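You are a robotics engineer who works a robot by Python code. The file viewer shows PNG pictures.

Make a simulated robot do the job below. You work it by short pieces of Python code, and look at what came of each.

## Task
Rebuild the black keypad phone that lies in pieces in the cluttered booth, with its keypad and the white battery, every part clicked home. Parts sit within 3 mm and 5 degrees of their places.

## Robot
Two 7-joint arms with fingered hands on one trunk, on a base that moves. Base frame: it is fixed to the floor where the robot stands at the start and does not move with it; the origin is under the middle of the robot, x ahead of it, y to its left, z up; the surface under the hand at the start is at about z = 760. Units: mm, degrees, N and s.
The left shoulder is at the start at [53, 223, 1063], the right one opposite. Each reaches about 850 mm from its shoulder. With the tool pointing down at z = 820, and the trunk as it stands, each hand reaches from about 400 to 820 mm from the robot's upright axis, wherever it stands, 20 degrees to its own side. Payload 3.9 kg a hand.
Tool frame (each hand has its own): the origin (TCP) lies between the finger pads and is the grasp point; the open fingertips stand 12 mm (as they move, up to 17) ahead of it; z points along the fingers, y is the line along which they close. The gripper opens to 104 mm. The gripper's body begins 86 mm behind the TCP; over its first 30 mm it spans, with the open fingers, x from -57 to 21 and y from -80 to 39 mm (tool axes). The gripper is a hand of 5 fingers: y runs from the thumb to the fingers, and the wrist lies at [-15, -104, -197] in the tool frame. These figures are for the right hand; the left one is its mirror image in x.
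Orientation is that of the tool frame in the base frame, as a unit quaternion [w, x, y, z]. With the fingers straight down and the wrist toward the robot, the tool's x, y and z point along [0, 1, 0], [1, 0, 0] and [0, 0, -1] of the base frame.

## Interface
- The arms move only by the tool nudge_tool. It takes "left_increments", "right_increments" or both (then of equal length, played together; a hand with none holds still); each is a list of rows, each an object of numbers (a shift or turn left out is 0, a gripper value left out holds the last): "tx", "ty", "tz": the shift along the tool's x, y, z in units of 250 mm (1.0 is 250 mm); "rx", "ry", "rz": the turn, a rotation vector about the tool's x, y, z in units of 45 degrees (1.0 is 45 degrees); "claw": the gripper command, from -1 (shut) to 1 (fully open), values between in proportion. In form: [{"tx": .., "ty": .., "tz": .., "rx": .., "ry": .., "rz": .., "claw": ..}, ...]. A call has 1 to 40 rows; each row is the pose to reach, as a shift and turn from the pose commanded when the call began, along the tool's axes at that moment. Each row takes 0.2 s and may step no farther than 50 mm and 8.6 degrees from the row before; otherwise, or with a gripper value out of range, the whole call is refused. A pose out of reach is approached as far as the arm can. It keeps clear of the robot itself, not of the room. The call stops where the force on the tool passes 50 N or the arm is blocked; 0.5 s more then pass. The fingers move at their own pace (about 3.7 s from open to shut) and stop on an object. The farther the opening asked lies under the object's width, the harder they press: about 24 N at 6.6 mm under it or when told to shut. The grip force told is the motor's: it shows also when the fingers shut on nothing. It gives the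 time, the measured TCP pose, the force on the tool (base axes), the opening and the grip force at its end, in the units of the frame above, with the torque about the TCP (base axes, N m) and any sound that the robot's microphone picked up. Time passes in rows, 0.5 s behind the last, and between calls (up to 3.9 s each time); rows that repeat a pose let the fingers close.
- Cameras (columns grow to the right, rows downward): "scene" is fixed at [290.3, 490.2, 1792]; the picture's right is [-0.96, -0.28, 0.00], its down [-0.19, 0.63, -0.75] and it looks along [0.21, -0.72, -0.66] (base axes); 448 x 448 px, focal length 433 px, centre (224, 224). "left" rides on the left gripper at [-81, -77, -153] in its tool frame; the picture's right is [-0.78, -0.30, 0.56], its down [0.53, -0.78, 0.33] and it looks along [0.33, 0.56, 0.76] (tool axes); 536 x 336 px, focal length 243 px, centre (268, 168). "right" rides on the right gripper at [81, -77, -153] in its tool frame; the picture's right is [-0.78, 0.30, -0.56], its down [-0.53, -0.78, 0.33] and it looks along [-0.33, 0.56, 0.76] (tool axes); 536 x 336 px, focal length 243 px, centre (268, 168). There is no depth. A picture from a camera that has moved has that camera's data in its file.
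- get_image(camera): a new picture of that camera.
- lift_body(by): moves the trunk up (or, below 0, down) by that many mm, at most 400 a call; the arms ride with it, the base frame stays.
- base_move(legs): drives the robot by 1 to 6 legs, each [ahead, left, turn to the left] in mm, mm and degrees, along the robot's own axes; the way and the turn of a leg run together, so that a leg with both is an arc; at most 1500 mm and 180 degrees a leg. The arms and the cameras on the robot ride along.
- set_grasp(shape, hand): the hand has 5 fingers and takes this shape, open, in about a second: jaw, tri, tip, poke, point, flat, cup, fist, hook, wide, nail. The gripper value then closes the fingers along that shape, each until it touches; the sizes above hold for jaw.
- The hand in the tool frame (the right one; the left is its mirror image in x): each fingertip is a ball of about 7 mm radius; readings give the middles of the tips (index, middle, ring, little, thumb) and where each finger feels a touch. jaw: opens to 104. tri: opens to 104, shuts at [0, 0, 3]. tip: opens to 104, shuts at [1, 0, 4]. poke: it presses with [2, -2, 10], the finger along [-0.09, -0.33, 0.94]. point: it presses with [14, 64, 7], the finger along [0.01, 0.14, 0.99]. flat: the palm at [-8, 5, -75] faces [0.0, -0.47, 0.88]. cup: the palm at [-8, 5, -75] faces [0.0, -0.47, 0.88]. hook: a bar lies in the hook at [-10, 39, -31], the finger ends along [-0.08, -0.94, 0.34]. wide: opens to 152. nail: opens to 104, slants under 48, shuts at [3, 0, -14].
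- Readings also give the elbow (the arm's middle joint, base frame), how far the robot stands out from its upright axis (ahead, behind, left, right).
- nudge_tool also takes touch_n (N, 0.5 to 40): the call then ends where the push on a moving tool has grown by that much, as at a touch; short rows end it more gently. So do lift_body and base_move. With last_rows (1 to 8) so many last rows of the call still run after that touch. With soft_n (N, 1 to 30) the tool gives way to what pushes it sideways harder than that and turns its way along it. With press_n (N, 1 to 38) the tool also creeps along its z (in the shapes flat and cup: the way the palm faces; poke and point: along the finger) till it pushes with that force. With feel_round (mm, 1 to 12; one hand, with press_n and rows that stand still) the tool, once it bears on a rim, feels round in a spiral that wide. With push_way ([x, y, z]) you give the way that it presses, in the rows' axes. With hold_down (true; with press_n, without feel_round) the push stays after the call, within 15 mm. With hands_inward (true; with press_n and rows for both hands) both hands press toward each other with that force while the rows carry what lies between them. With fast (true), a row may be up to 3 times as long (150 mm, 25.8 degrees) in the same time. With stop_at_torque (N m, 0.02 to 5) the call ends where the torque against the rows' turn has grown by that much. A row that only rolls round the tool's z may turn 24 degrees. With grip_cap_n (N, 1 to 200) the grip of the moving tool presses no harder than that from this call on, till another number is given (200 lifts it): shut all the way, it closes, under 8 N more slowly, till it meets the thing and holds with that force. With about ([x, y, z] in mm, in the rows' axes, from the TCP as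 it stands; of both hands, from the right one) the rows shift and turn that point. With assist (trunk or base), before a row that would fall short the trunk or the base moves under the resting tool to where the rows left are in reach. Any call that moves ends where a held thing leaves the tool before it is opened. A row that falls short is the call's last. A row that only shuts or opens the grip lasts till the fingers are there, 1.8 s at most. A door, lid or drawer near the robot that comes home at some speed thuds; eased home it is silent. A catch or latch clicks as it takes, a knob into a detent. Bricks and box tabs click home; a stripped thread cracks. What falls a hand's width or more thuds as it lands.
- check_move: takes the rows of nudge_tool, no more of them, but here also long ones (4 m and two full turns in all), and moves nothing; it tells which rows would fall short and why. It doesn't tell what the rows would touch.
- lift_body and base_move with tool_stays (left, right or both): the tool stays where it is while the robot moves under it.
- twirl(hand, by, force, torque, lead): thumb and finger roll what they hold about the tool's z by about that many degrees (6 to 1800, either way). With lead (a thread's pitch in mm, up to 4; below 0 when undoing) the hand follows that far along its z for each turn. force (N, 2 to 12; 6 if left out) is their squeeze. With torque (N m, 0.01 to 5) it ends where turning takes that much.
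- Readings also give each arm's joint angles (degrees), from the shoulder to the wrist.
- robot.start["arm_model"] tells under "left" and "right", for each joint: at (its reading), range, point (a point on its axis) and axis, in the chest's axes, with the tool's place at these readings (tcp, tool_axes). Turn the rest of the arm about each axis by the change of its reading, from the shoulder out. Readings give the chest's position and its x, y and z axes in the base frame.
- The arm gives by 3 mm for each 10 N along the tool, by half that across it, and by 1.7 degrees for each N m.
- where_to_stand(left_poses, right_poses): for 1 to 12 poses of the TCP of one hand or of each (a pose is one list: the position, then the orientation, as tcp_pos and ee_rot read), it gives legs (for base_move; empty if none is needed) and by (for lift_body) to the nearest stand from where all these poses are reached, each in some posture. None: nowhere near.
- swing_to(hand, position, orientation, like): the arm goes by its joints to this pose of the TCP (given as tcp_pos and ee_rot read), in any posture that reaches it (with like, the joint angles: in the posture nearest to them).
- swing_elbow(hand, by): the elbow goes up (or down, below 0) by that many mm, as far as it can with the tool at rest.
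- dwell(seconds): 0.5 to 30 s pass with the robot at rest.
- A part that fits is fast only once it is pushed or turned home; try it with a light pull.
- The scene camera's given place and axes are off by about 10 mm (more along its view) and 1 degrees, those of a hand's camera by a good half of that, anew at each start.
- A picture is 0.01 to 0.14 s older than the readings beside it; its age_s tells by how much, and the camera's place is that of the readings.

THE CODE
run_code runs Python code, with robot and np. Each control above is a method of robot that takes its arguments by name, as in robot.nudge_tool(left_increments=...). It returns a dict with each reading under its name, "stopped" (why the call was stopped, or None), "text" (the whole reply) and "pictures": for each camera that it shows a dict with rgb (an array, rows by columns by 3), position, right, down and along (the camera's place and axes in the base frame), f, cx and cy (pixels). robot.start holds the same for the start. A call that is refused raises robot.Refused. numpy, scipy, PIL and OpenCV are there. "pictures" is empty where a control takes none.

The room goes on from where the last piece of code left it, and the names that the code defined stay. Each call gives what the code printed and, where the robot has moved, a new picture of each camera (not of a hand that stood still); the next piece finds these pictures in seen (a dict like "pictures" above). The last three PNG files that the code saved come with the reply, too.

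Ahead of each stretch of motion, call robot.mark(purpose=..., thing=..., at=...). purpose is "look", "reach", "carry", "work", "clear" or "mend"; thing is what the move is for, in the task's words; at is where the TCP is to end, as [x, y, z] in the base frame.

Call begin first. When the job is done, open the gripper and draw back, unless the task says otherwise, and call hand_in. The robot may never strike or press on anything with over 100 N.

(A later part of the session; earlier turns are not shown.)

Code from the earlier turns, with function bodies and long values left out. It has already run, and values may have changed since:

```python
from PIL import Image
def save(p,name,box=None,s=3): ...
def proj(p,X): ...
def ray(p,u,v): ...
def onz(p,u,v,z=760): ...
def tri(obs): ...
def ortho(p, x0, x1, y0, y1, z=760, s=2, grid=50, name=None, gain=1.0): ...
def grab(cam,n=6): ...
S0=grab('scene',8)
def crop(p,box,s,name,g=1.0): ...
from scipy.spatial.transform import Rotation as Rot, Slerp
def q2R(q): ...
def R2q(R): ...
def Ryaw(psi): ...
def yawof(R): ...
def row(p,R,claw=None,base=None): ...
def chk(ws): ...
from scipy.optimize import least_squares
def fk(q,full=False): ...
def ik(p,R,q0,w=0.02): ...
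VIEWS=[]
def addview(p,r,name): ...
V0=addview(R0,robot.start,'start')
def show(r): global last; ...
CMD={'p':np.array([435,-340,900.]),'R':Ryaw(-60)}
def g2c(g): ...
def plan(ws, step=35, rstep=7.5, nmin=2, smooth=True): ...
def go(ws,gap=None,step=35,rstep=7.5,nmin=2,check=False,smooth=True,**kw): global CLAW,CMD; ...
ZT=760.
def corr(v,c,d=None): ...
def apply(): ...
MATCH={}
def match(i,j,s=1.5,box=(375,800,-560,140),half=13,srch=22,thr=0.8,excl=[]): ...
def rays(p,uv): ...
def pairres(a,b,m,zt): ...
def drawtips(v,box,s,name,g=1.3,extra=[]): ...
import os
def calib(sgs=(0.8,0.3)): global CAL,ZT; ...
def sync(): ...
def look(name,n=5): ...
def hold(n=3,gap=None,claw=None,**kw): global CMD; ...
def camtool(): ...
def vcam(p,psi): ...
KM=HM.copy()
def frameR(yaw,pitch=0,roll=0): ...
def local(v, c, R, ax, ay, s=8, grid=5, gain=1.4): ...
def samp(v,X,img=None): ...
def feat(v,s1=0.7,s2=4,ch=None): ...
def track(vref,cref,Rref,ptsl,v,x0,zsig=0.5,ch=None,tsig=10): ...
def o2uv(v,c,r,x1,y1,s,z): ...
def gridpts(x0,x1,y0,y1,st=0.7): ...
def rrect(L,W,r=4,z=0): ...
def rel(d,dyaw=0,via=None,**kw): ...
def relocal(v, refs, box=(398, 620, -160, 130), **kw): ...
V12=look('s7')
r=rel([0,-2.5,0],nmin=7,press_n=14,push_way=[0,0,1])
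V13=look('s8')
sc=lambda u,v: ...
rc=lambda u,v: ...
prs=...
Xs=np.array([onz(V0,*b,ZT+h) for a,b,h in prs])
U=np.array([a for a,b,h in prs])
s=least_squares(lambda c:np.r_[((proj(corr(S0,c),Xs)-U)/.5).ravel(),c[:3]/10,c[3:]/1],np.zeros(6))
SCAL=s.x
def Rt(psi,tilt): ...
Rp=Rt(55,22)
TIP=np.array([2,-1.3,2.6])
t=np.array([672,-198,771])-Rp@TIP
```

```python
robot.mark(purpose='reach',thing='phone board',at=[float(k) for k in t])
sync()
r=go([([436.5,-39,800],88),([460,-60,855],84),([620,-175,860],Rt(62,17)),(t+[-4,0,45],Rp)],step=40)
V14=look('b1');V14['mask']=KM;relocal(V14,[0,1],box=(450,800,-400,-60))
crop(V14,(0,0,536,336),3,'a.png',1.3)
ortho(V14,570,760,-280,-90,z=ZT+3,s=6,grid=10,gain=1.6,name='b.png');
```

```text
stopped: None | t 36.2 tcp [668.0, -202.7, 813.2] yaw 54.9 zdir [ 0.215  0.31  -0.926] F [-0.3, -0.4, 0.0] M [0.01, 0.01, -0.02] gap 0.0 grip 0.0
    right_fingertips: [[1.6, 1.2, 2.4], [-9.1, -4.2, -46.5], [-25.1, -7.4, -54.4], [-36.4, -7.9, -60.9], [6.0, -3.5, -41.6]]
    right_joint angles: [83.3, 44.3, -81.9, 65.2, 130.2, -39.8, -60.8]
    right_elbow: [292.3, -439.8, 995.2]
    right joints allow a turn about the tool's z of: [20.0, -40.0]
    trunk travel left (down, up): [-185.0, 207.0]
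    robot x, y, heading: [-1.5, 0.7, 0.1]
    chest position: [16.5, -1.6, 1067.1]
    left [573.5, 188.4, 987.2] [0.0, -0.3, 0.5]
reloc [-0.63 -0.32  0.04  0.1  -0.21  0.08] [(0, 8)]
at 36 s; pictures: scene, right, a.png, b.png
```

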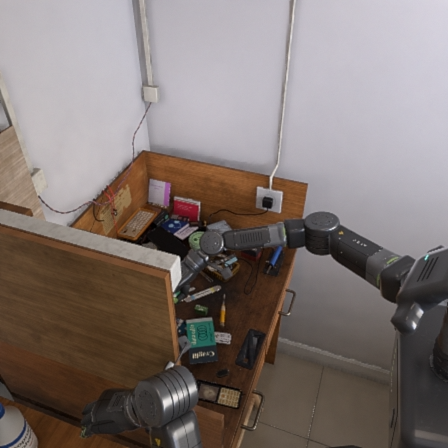

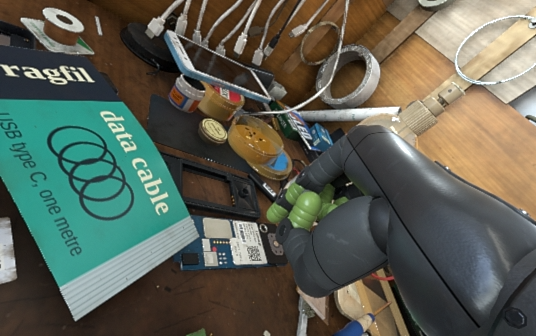

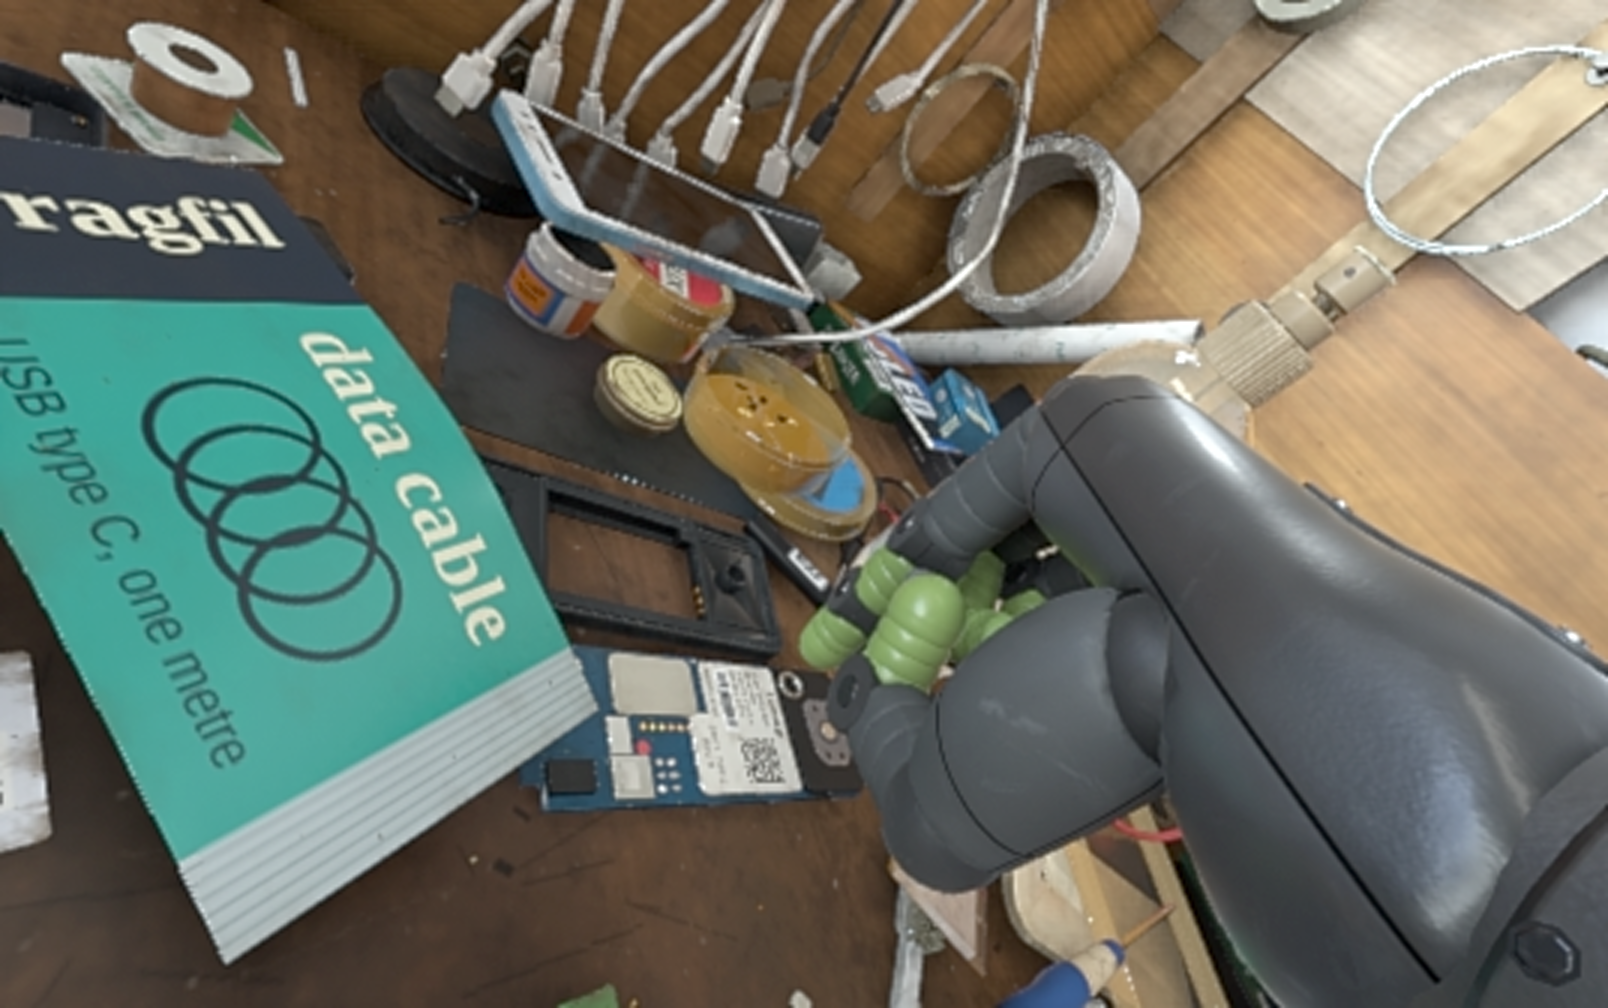

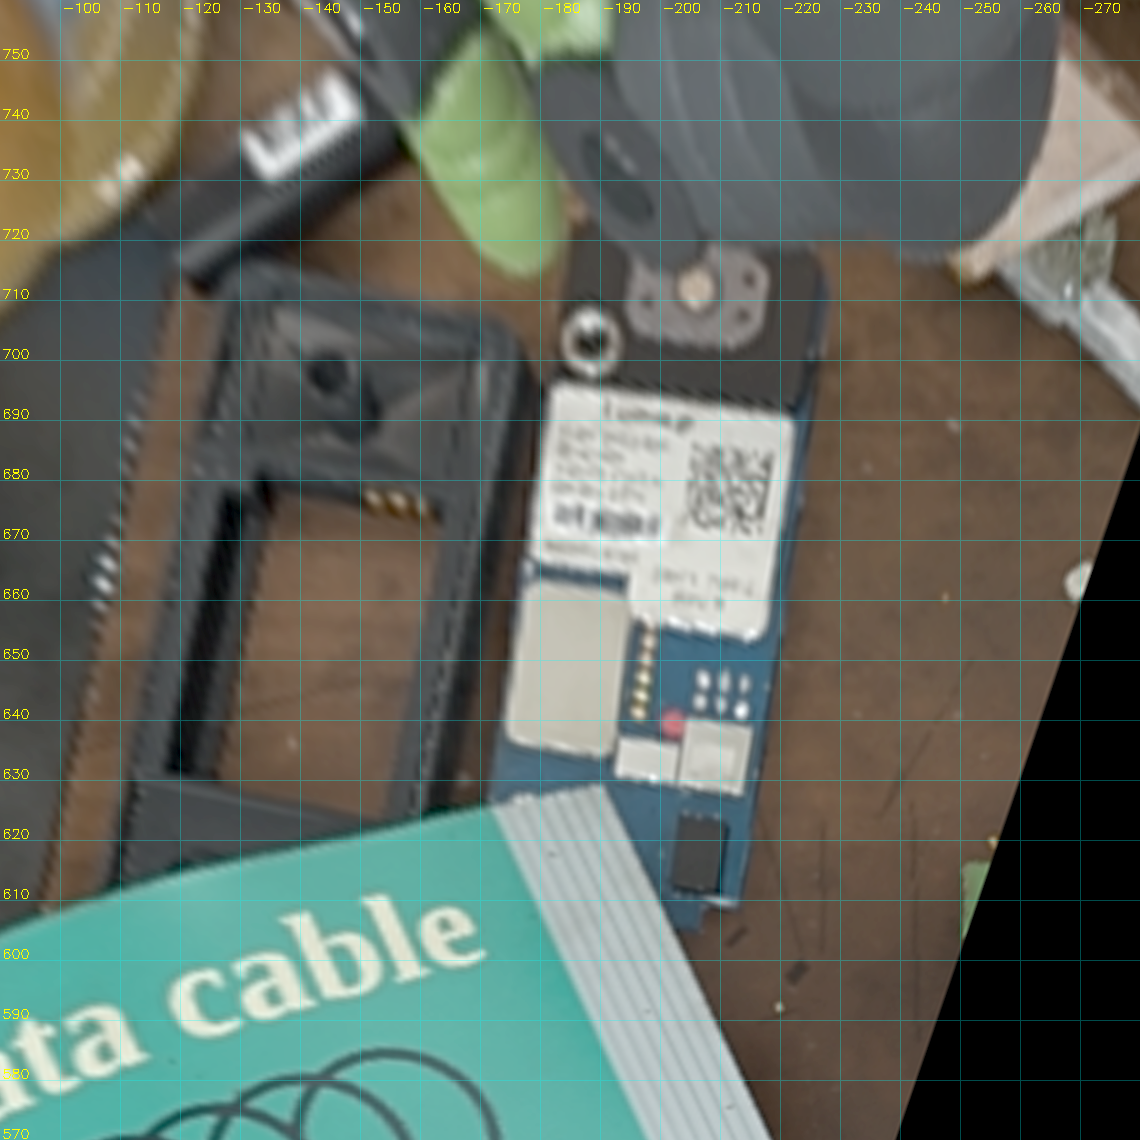

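```python
r=go([(t+[0,-1,4],Rp)],step=14,touch_n=3)
if not r['stopped']: r=hold(5,press_n=4,push_way=[float(k) for k in Rp.T@[0,0,-1]])
robot.mark(purpose='work',thing='phone board',at=[float(k) for k in t+[1,-20,0]])
r=rel([1,-19,0],step=4,press_n=4,push_way=[float(k) for k in Rp.T@[0,0,-1]])
V15=look('b2');V15['mask']=KM
crop(V15,(0,0,536,336),3,'a.png',1.3)
ortho(V15,570,760,-280,-90,z=ZT+3,s=6,grid=10,gain=1.6,name='b.png');
```

```text
stopped: None | t 38.3 tcp [672.9, -203.4, 772.8] yaw 54.9 zdir [ 0.217  0.31  -0.926] F [-0.2, -0.3, 0.5] M [0.0, 0.0, 0.03] gap 0.0 grip 0.0
    right_fingertips: [[3.0, 2.1, 2.8], [-9.1, -4.2, -46.5], [-25.1, -7.4, -54.4], [-36.4, -7.9, -60.9], [6.0, -3.5, -41.6]]
    right_touch: [[4.2, 2.3, 11.3], -, -, -, -]
    right_joint angles: [79.4, 41.8, -81.3, 60.4, 133.5, -39.2, -67.6]
    right_elbow: [297.9, -422.4, 980.0]
    right joints allow a turn about the tool's z of: [20.0, -40.0]
    trunk travel left (down, up): [-185.0, 207.0]
    robot x, y, heading: [-1.5, 0.7, 0.1]
    chest position: [16.9, -0.6, 1066.1]
    left [573.6, 188.4, 986.9] [-0.4, 0.0, 0.1]
stopped: None | t 39.9 tcp [673.4, -203.2, 770.7] yaw 54.9 zdir [ 0.218  0.312 -0.925] F [0.5, 1.4, 3.5] M [0.03, 0.04, -0.02] gap 0.0 grip 0.1
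    right_mean force: [0.62, 0.43, 3.49]
    right_fingertips: [[3.0, -2.8, 1.8], [-9.1, -4.2, -46.5], [-25.1, -7.4, -54.4], [-36.4, -7.9, -60.9], [5.9, -4.7, -40.7]]
    right_touch: [[3.8, -2.0, 8.2], -, -, -, -]
    right_joint angles: [79.2, 41.7, -81.1, 60.2, 133.6, -39.1, -67.7]
    right_elbow: [299.3, -426.0, 978.8]
    right joints allow a turn about the tool's z of: [20.0, -40.0]
    trunk travel left (down, up): [-185.0, 207.0]
    robot x, y, heading: [-1.5, 0.7, 0.1]
    chest position: [16.7, -0.3, 1066.1]
    left [574.5, 188.3, 985.9] [-0.6, 0.7, 1.3]
stopped: None | t 41.4 tcp [673.9, -221.0, 771.9] yaw 55.0 zdir [ 0.216  0.313 -0.925] F [-1.0, 0.3, 5.7] M [0.04, 0.04, 0.01] gap 0.0 grip 0.0
    right_fingertips: [[1.4, -1.0, 4.1], [-9.1, -4.2, -46.5], [-25.1, -7.4, -54.4], [-36.4, -7.9, -60.9], [5.8, -2.9, -40.6]]
    right_touch: [[4.1, 1.0, 9.6], -, -, -, -]
    right_joint angles: [78.4, 42.2, -79.2, 57.8, 134.3, -42.0, -70.1]
    right_elbow: [294.5, -428.3, 976.2]
    right joints allow a turn about the tool's z of: [20.0, -30.0]
    trunk travel left (down, up): [-185.0, 207.0]
    robot x, y, heading: [-1.5, 0.7, 0.1]
    chest position: [17.4, -0.5, 1066.1]
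    left [574.2, 188.4, 986.3] [-0.1, -0.1, 0.0]
at 41 s; pictures: scene, right, a.png, b.png
```

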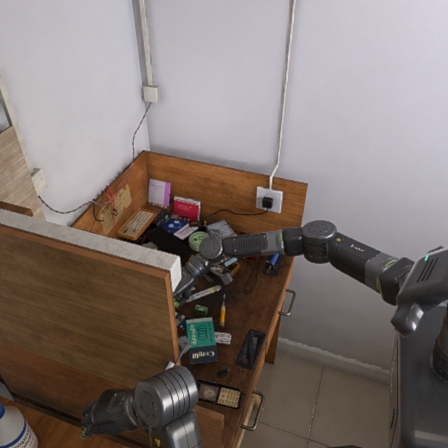

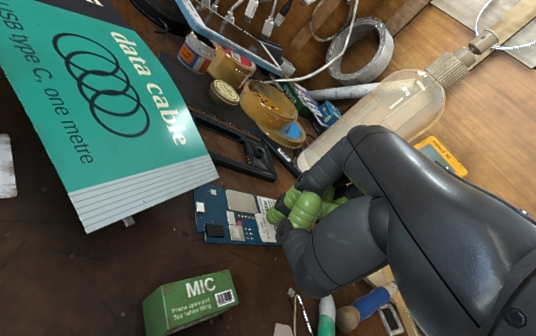

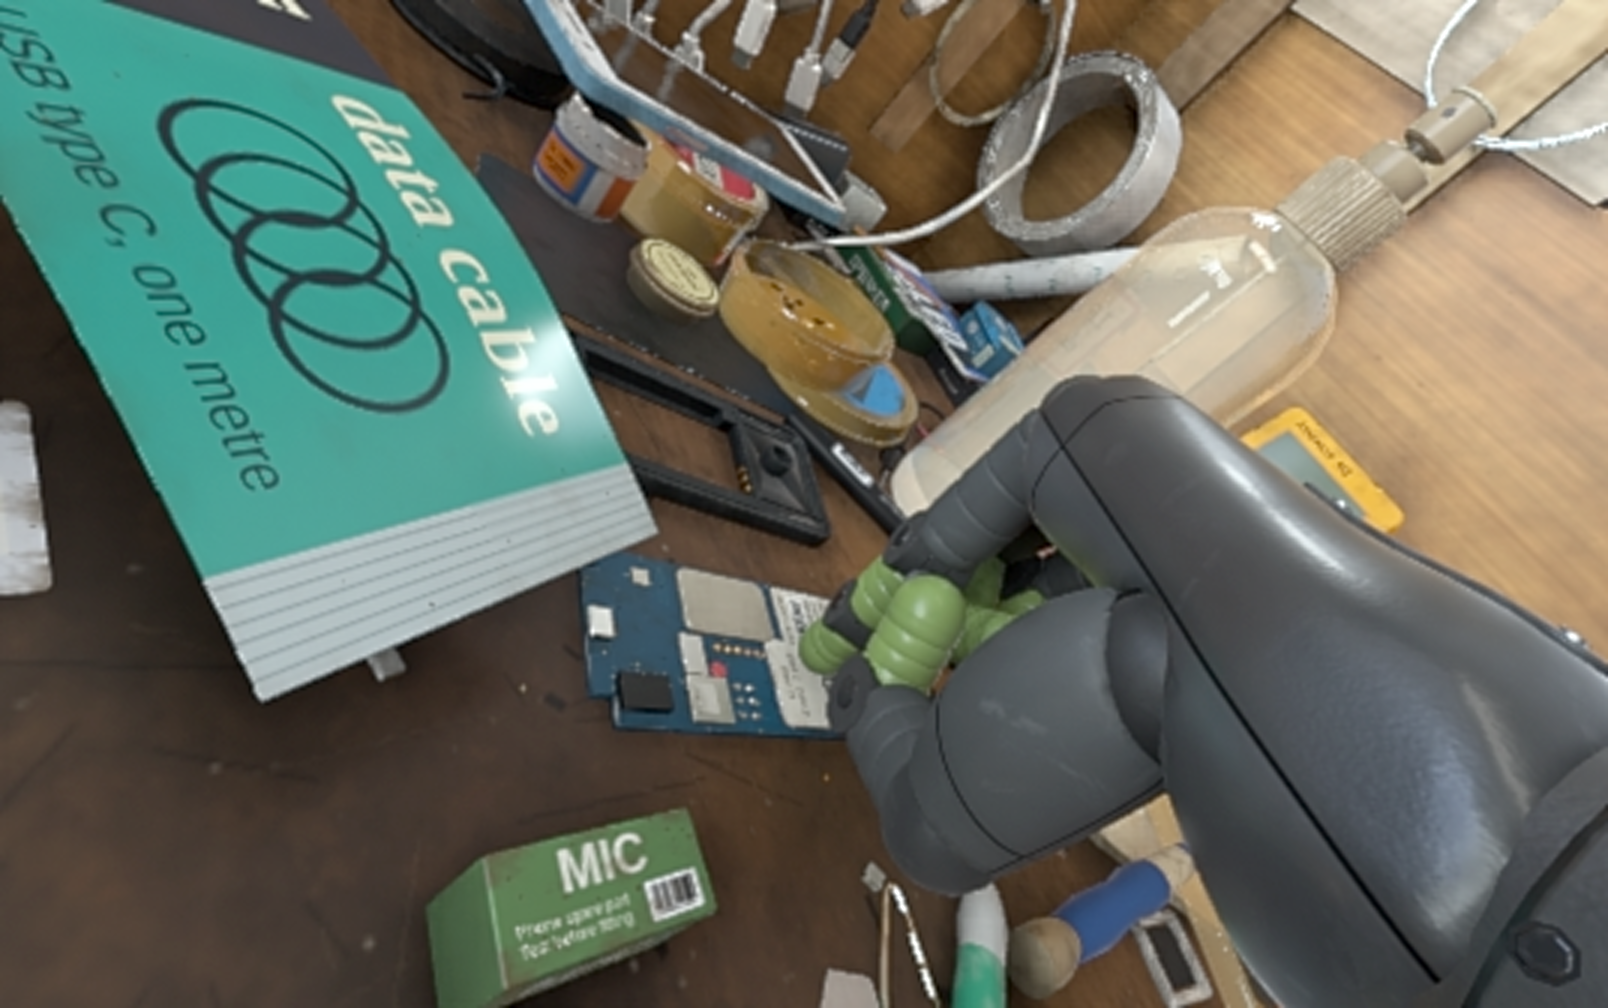

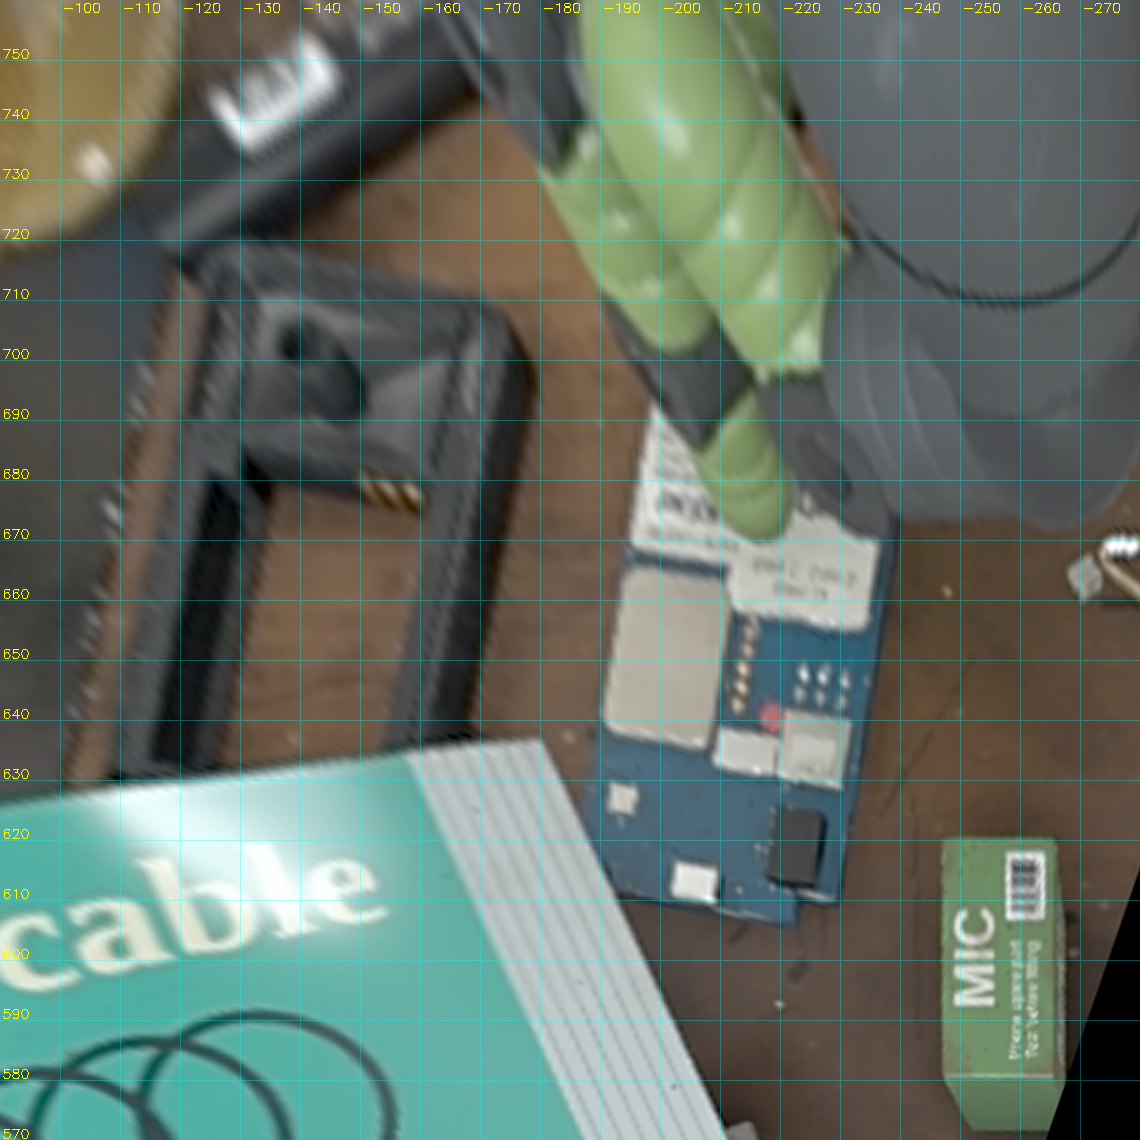

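```python
robot.mark(purpose='reach',thing='phone board',at=[666,-215,753])
r=go([(CMD['p']+[0,0,15],Rp),([664,-215,825],80.7)],step=25)
r=robot.set_grasp(shape='nail',hand='right');show(r)
V16=look('b3');relocal(V16,[0,14,15],box=(450,800,-400,-60),excl=[(590,730,-255,-165)])
crop(V16,(0,0,536,336),3,'a.png',1.3)
ortho(V16,570,760,-280,-90,z=ZT+3,s=6,grid=10,gain=1.6,name='b.png');
```

```text
stopped: None | t 43.2 tcp [664.4, -215.7, 823.8] yaw 80.6 zdir [-0.002  0.    -1.   ] F [0.5, -0.2, 0.2] M [-0.01, -0.04, -0.02] gap 0.0 grip 0.0
    right_fingertips: [[2.9, -0.2, 2.8], [-9.1, -4.2, -46.5], [-25.1, -7.4, -54.4], [-36.4, -7.9, -60.9], [5.8, -2.9, -40.6]]
    right_joint angles: [94.4, 25.6, -86.9, 34.3, 122.7, -77.0, -77.0]
    right_elbow: [356.1, -348.3, 1040.0]
    right joints allow a turn about the tool's z of: [180.0, 0.0]
    trunk travel left (down, up): [-185.0, 207.0]
    robot x, y, heading: [-1.5, 0.7, 0.1]
    chest position: [17.9, 0.5, 1067.4]
    left [574.7, 188.7, 985.9] [0.1, -0.6, 0.1]
stopped: None | t 44.1 tcp [666.5, -215.6, 823.9] yaw 80.5 zdir [-0.002  0.    -1.   ] F [-0.4, 1.1, 0.1] M [0.01, -0.03, -0.03] gap 95.6 grip 0.0
    right_fingertips: [[-0.4, 54.9, 4.3], [-9.1, -4.2, -46.5], [-25.1, -7.4, -54.4], [-36.4, -7.9, -60.9], [0.2, -56.4, 3.2]]
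    right_joint angles: [94.3, 25.4, -86.9, 33.8, 122.7, -77.0, -77.2]
    right_elbow: [356.2, -346.6, 1038.2]
    trunk travel left (down, up): [-185.0, 207.0]
    robot x, y, heading: [-1.5, 0.7, 0.1]
    chest position: [17.8, 0.1, 1067.4]
    left [574.6, 188.4, 986.0] [0.0, -0.1, -0.1]
reloc [ 0.04  0.08  0.28  0.01  0.04 -0.05] [(0, 25), (14, 18), (15, 4)]
at 44 s; pictures: scene, right, a.png, b.png
```

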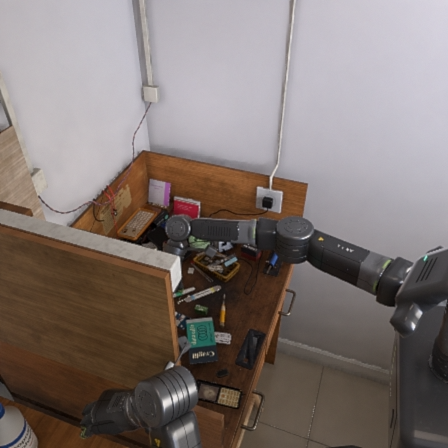

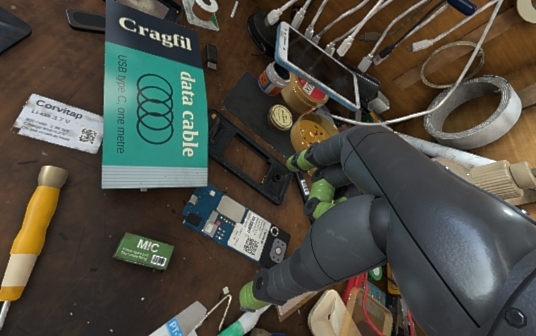

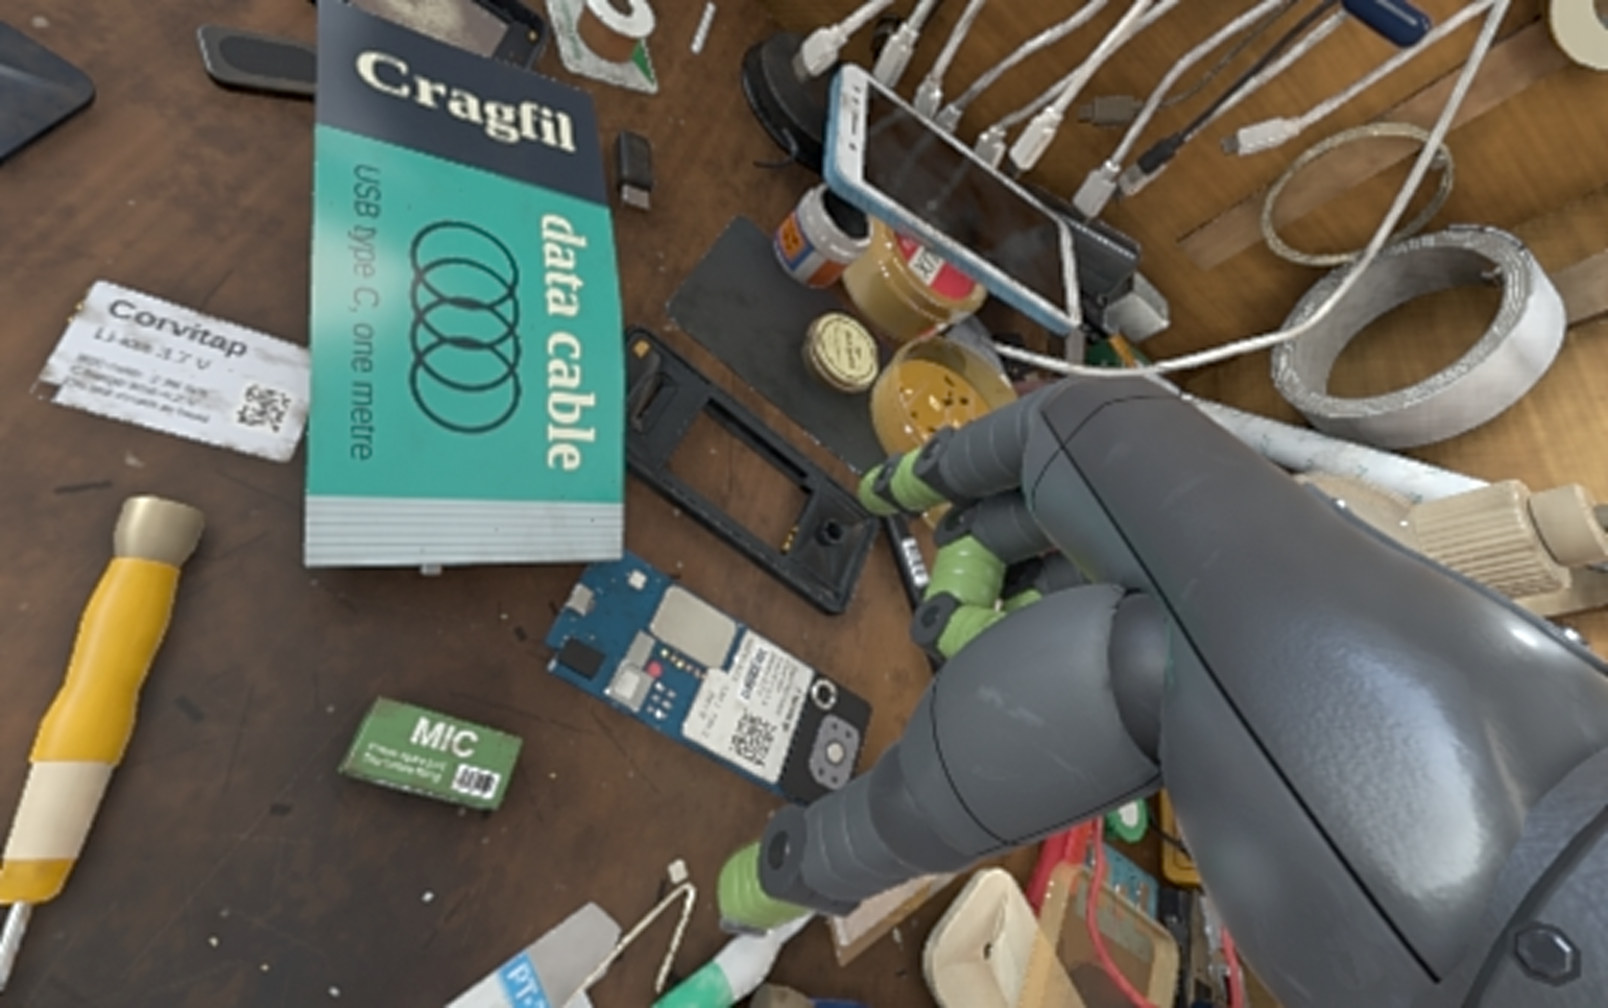

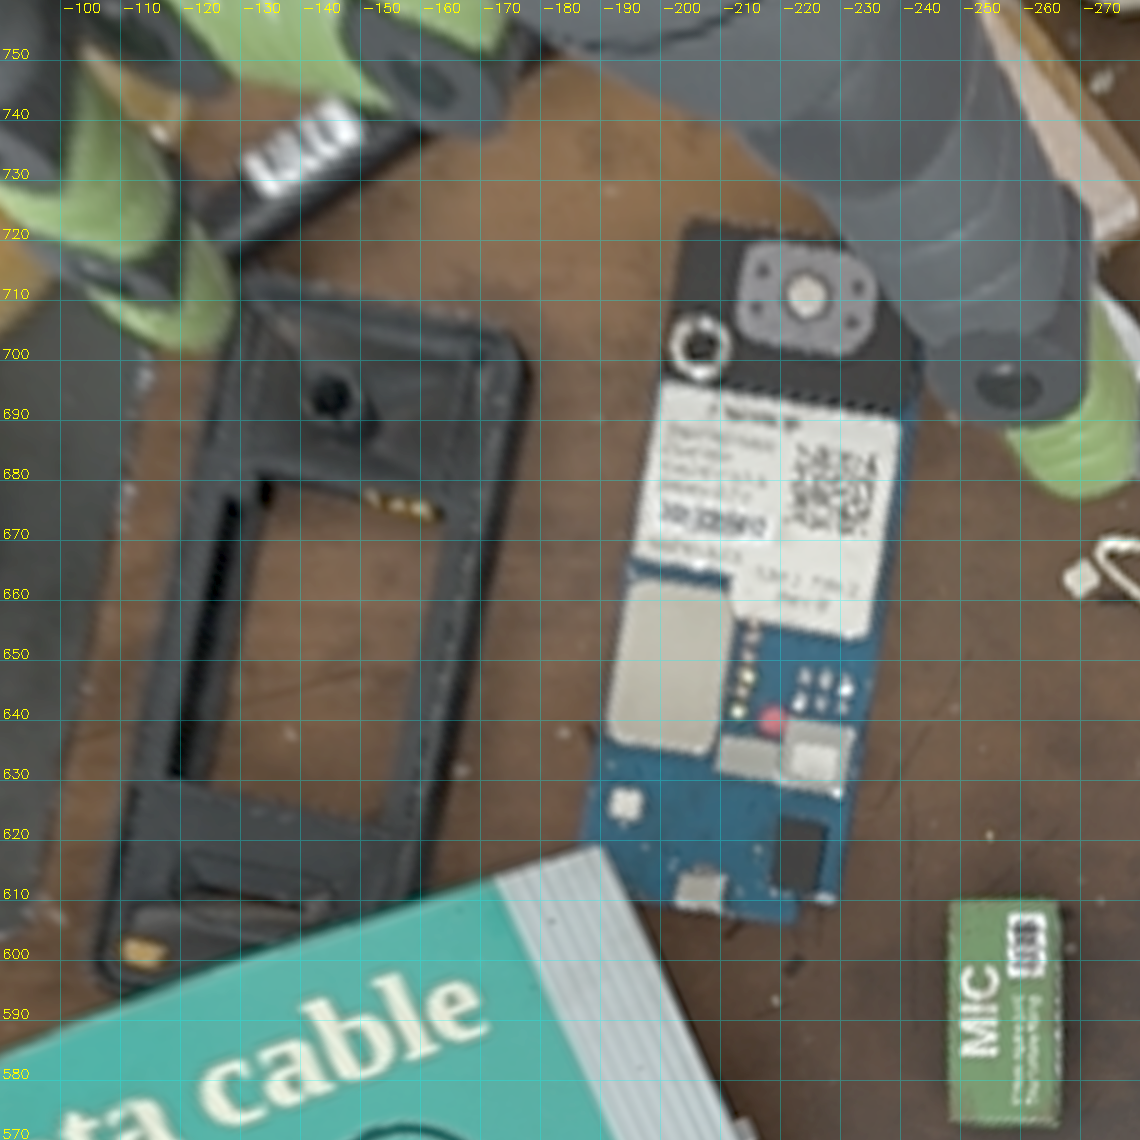

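```python
r=go([([667,-216.6,790],80.6),([667,-216.6,762],80.6)],gap=51,step=12)
V17=look('b4');relocal(V17,[16,14],box=(450,800,-400,-60),excl=[(590,730,-255,-165)])
BC=np.array([664.3,-216,ZT+3]);BR=frameR(-9.4)
Image.fromarray(np.hstack([local(v,BC,BR,(-65,65),(-35,35),s=6,gain=1.5) for v in (V15,V16,V17)])).save('b.png')
print(match(15,16,s=2.5,half=10,srch=12,box=(600,730,-250,-180),thr=.6))
par,per,h,X=pairres(V15,V16,MATCH[(15,16)],ZT);print(np.c_[X,h,per].round(1))
```

```text
stopped: None | t 46.8 tcp [666.8, -216.6, 760.5] yaw 80.5 zdir [-0.002  0.    -1.   ] F [0.1, -0.9, 0.0] M [-0.05, 0.0, 0.02] gap 50.7 grip 0.0
    right_fingertips: [[0.8, 32.1, -11.0], [-9.1, -4.2, -46.5], [-25.1, -7.4, -54.4], [-37.5, -8.2, -62.0], [0.0, -33.0, -12.2]]
    right_joint angles: [88.3, 20.6, -84.4, 24.0, 121.5, -75.6, -84.9]
    right_elbow: [366.0, -320.2, 1006.2]
    right joints allow a turn about the tool's z of: [50.0, 0.0]
    trunk travel left (down, up): [-185.0, 207.0]
    robot x, y, heading: [-1.5, 0.7, 0.1]
    chest position: [17.8, 0.2, 1067.4]
    left [574.6, 188.5, 986.0] [-0.2, 1.0, 0.2]
reloc [-0.76 -1.25  0.64  0.18 -0.15  0.1 ] [(16, 36), (14, 12)]
20
[[ 612.6 -206.2    6.3    0.4]
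 [ 635.8 -208.2    4.6    0.2]
 [ 630.6 -191.     4.6    0.1]
 [ 645.8 -211.8    4.7   -0. ]
 [ 632.6 -228.2    5.4    0. ]
 [ 612.6 -221.8    3.8    0.3]
 [ 642.2 -229.4    5.     0.1]
 [ 641.4 -218.2    4.7   -0.1]
 [ 641.8 -190.2    5.4   -0.1]
 [ 615.  -227.     3.7    0.3]
 [ 621.4 -215.8    3.7    0.1]
 [ 615.8 -216.2    3.7    0.2]
 [ 639.8 -182.6    1.6   -0.4]
 [ 625.8 -225.4    5.5   -0.6]
 [ 600.6 -195.     2.2    1.8]
 [ 602.6 -222.6    0.2   -0.2]
 [ 628.2 -242.2    1.4   -0.5]
 [ 670.2 -182.6    1.6   -0.5]
 [ 601.8 -181.     1.     0.7]
 [ 664.6 -182.2    1.4   -0.3]]
at 47 s; pictures: scene, right, b.png
```

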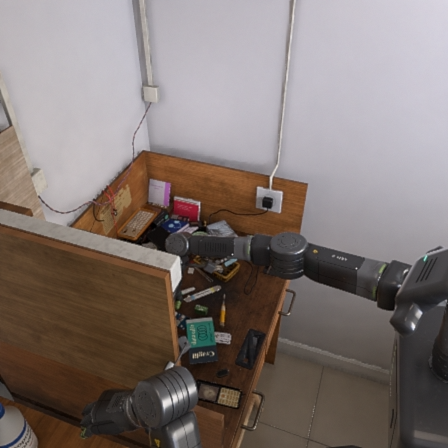

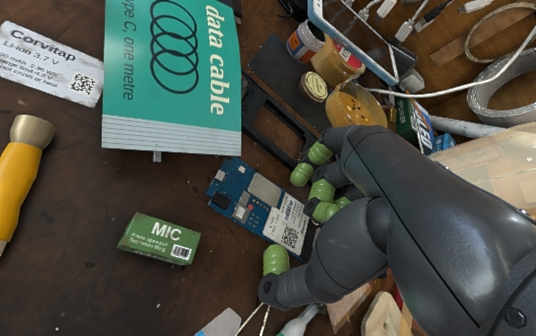

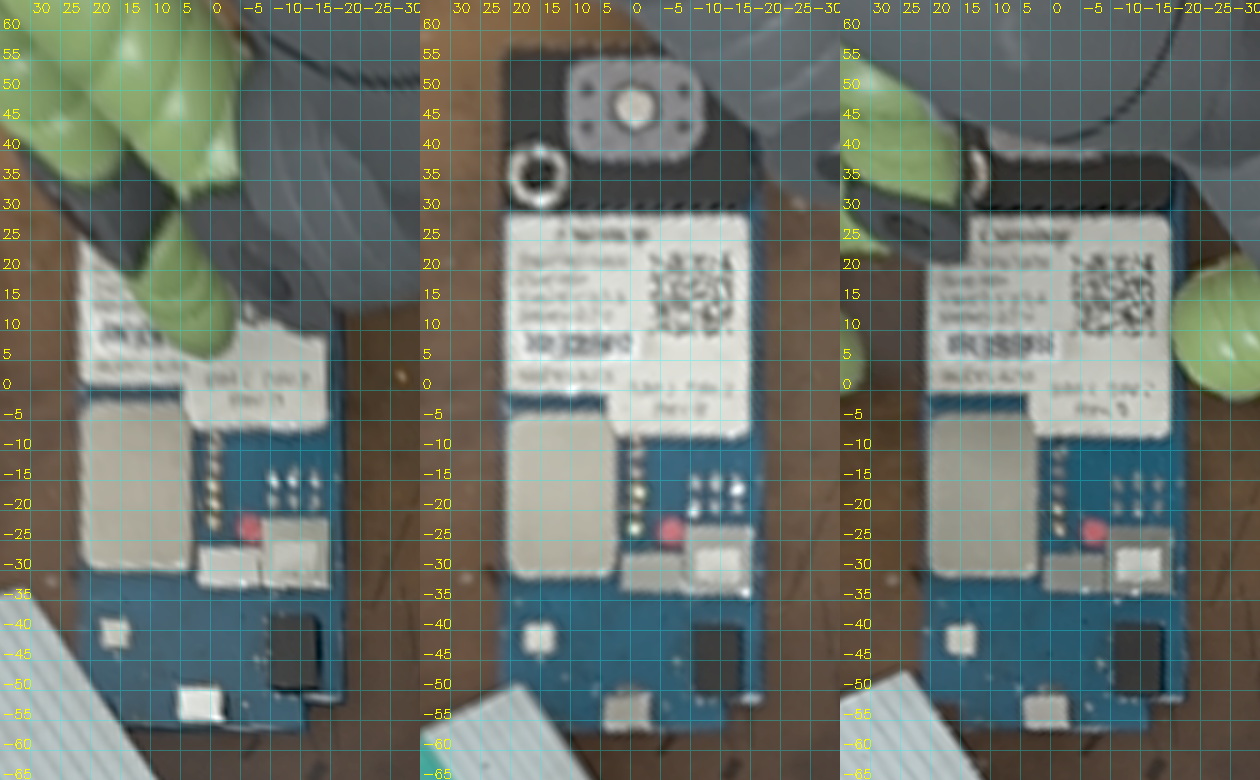

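```python
r=rel([0,0,-4],nmin=5,press_n=3)
r=hold(1,claw=-1,grip_cap_n=6,press_n=3)
V18=look('b5');V18['mask']=KM
robot.mark(purpose='carry',thing='phone board',at=[468,-34,762])
r=rel([0,0,12],step=6,smooth=False)
V19=look('b6');V19['mask']=KM
crop(V18,(190,130,340,290),5,'a.png',1.5);crop(V19,(190,130,340,290),5,'b.png',1.5)
Image.fromarray(np.hstack([np.array(Image.open('a.png')),np.array(Image.open('b.png'))])).save('a.png');os.remove('b.png')
bp=gridpts(-48,28,-19,20,.8);bp=bp[~((bp[:,1]<-10)&(abs(bp[:,0]-6)<14))&~((bp[:,0]>16)&(bp[:,1]>8))]
for v,z in ((V18,763),(V19,772)):
    x,c=track(V16,BC,BR,bp,v,[664.3,-216,z,-9.4,0,0],zsig=5);print(x.round(2),round(c,2),(v['tR'].T@(x[:3]-v['tp'])).round(2))
```

```text
stopped: None | t 48.0 tcp [666.5, -215.8, 756.4] yaw 80.4 zdir [ 0.003  0.008 -1.   ] F [1.0, -0.1, 5.3] M [0.19, -0.04, -0.03] gap 50.6 grip 0.1
    right_fingertips: [[0.6, 31.7, -12.5], [-9.1, -4.2, -46.5], [-25.1, -7.4, -54.4], [-37.5, -8.2, -62.0], [0.0, -33.0, -12.2]]
    right_touch: [[0.4, 40.3, -8.9], -, -, -, [-3.1, -28.6, -4.7]]
    right_joint angles: [87.7, 20.0, -83.9, 22.6, 121.6, -75.6, -85.9]
    right_elbow: [359.8, -314.9, 1004.1]
    right joints allow a turn about the tool's z of: [50.0, 0.0]
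    trunk travel left (down, up): [-185.0, 207.0]
    robot x, y, heading: [-1.5, 0.7, 0.1]
    chest position: [17.7, -0.3, 1067.2]
    left [574.5, 188.6, 985.9] [0.5, -0.6, 0.0]
stopped: None | t 49.7 tcp [666.9, -217.3, 755.2] yaw 80.4 zdir [ 0.002  0.002 -1.   ] F [-0.3, 0.3, 3.2] M [0.07, -0.03, -0.05] gap 39.1 grip 6.1
    right_fingertips: [[1.8, 26.5, -13.8], [-8.4, -3.4, -55.0], [-25.1, -6.7, -62.2], [-37.5, -6.9, -68.6], [0.6, -28.8, -14.7]]
    right_touch: [[-2.3, 22.9, -8.3], -, -, -, [-2.7, -22.4, -7.1]]
    right_joint angles: [87.6, 19.9, -83.9, 22.5, 121.5, -75.6, -85.9]
    right_elbow: [361.3, -315.3, 1004.2]
    right joints allow a turn about the tool's z of: [50.0, 0.0]
    trunk travel left (down, up): [-185.0, 207.0]
    robot x, y, heading: [-1.5, 0.7, 0.1]
    chest position: [18.0, -0.3, 1067.1]
    left [574.5, 188.5, 985.9] [0.7, -0.7, 0.2]
stopped: None | t 50.6 tcp [667.0, -217.0, 766.5] yaw 80.5 zdir [ 0.  0. -1.] F [-0.9, 0.8, 0.0] M [0.01, 0.0, 0.01] gap 34.4 grip 5.7
    right_fingertips: [[1.9, 21.2, -15.4], [-8.7, -2.4, -59.0], [-25.2, -4.0, -66.1], [-36.5, -4.2, -70.5], [1.7, -24.7, -14.8]]
    right_joint angles: [88.6, 21.3, -83.8, 25.4, 120.8, -75.7, -83.8]
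    right_elbow: [361.9, -324.8, 1008.2]
    right joints allow a turn about the tool's z of: [170.0, 0.0]
    trunk travel left (down, up): [-185.0, 207.0]
    robot x, y, heading: [-1.5, 0.7, 0.1]
    chest position: [18.2, -0.5, 1067.1]
    left [574.5, 188.4, 986.2] [-0.2, 0.0, -0.1]
[ 664.4  -217.07  762.95   -8.93    0.06    0.1 ] 0.94 [ 2.49 -0.17 -7.76]
[ 663.03 -215.33  764.68  -12.11   -0.68   -0.6 ] 0.91 [4.19 0.99 1.82]
at 52 s; pictures: scene, right, a.png
```

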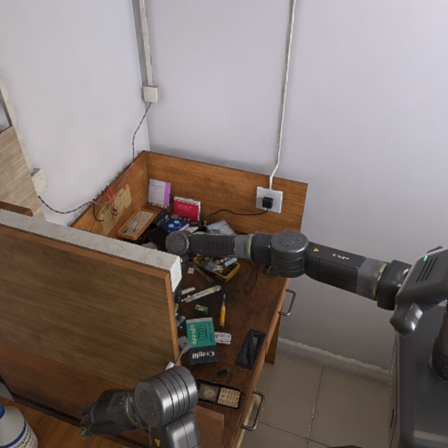

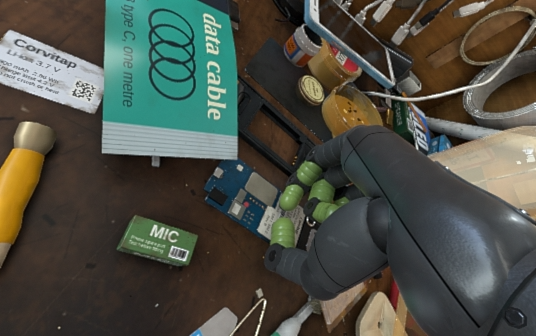

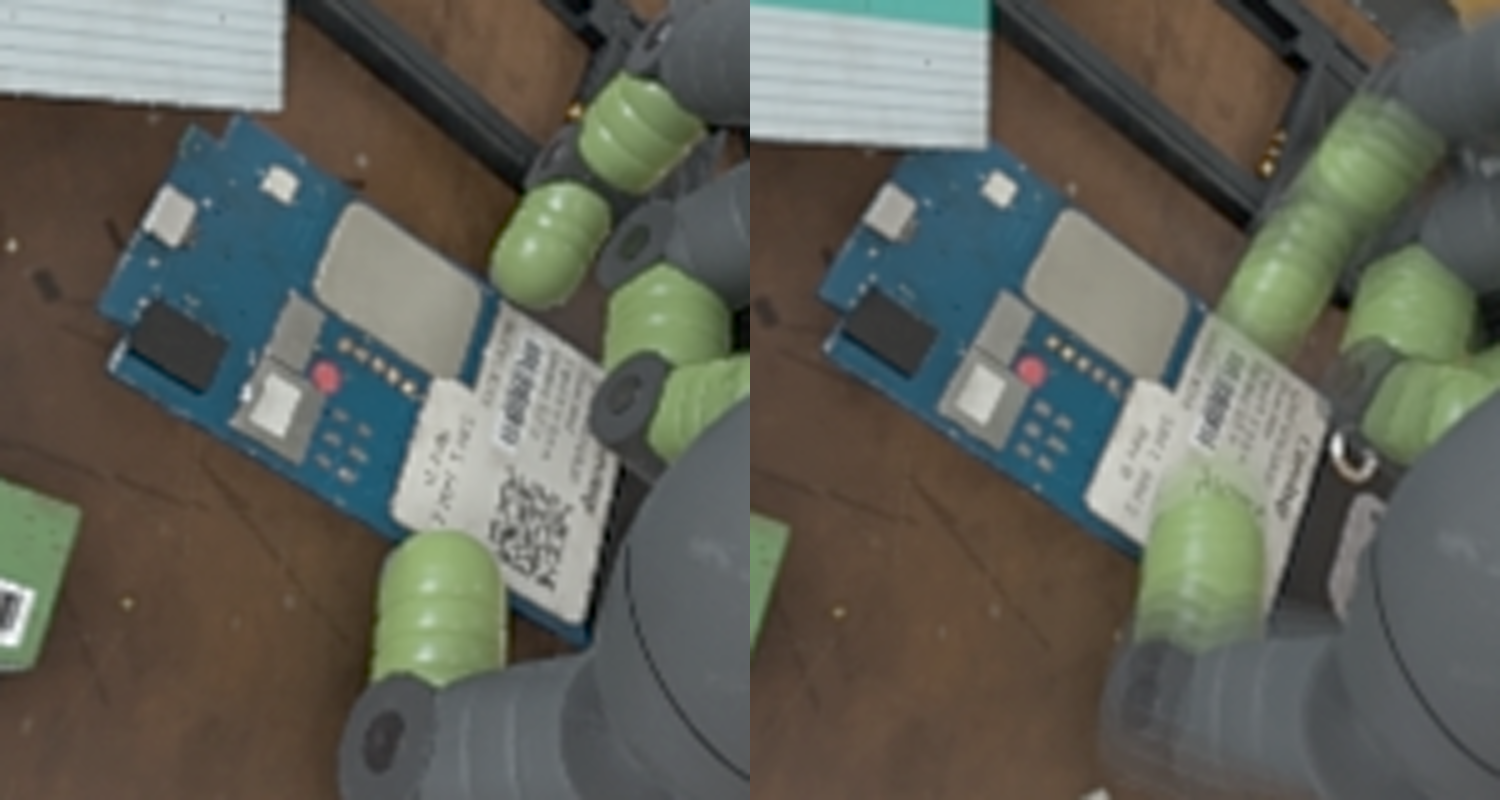

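```python
VIEWS.pop()
V19=look('b6');V19['mask']=KM;relocal(V19,[16,17],box=(450,800,-400,-60),excl=[(590,730,-255,-100)])
CT=camtool();print(CT)
def tcpcam(v):
    R=np.stack([v['right'],v['down'],v['along']],1)@CT[1].T
    return v['position']-R@CT[0],R
for v in VIEWS: print(v['name'],v['tp'],tcpcam(v)[0].round(1),round(yawof(tcpcam(v)[1]),2))
bp1=bp[bp[:,0]<-8]
x,c=track(V16,BC,BR,bp1,V19,[664.3,-216,763,-12,0,0],zsig=.1,tsig=.5);print(x.round(2),c)
ortho(V19,570,760,-280,-90,z=ZT+3,s=6,grid=10,gain=1.6,name='b.png');
```

```text
reloc [-0.12 -0.49  1.27  0.07 -0.1   0.03] [(16, 35), (17, 71)]
(array([  90.01949631,  -79.42888191, -150.10647845]), array([[-0.76491844, -0.55345217, -0.3295307 ],
       [ 0.31396028, -0.76705768,  0.55951001],
       [-0.56243109,  0.32451997,  0.76049856]]), array([1.18513365, 0.6028549 , 0.84280801]))
start [ 449.8 -270.6 1063. ] [ 448.6 -270.5 1062.5] -0.06
k1 [ 435.1 -339.5  900.3] [ 434.7 -339.2  899.8] -59.8
k2 [ 422.5 -352.6  803.7] [ 421.9 -352.6  804.1] -94.02
k3 [ 430.2 -355.8  765.3] [ 430.4 -355.7  765. ] -93.86
k4 [ 432.  -354.   754.9] [ 430.6 -353.9  754. ] -93.96
k5 [ 431.4 -352.9  784.1] [ 430.1 -353.3  785. ] -93.91
s1 [ 437.9 -120.4  813.2] [ 437.8 -120.6  813.2] 29.83
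s2 [438.3 -23.4 783.7] [438.4 -22.7 783.7] 86.24
s3 [436.  -23.5 763.3] [435.4 -23.6 764.2] 86.35
s4 [435.4 -24.7 765.9] [434.9 -24.  765.5] 88.08
s5 [438.1 -22.6 756.9] [436.5 -23.3 757. ] 87.82
s6 [437.1 -23.5 783. ] [434.9 -24.  782.9] 88.0
s7 [436.3 -37.6 773.6] [435.9 -36.8 772.8] 87.94
s8 [436.5 -39.1 773.2] [435.6 -38.9 774.3] 88.06
b1 [ 668.  -202.7  813.2] [ 668.5 -202.1  813.3] 55.04
b2 [ 673.9 -221.   771.9] [ 673.8 -220.1  772.8] 54.96
b3 [ 666.5 -215.6  823.9] [ 664.6 -214.9  823.5] 80.47
b4 [ 666.8 -216.6  760.5] [ 667.7 -216.1  760.4] 80.54
b5 [ 666.9 -217.3  755.2] [ 667.9 -216.8  753.7] 80.35
b6 [ 667.  -217.   766.5] [ 667.2 -215.9  766.5] 80.49
[ 663.22 -214.01  763.    -11.94   -0.02    0.02] 0.9405862834914838
at 52 s; pictures: b.png
```

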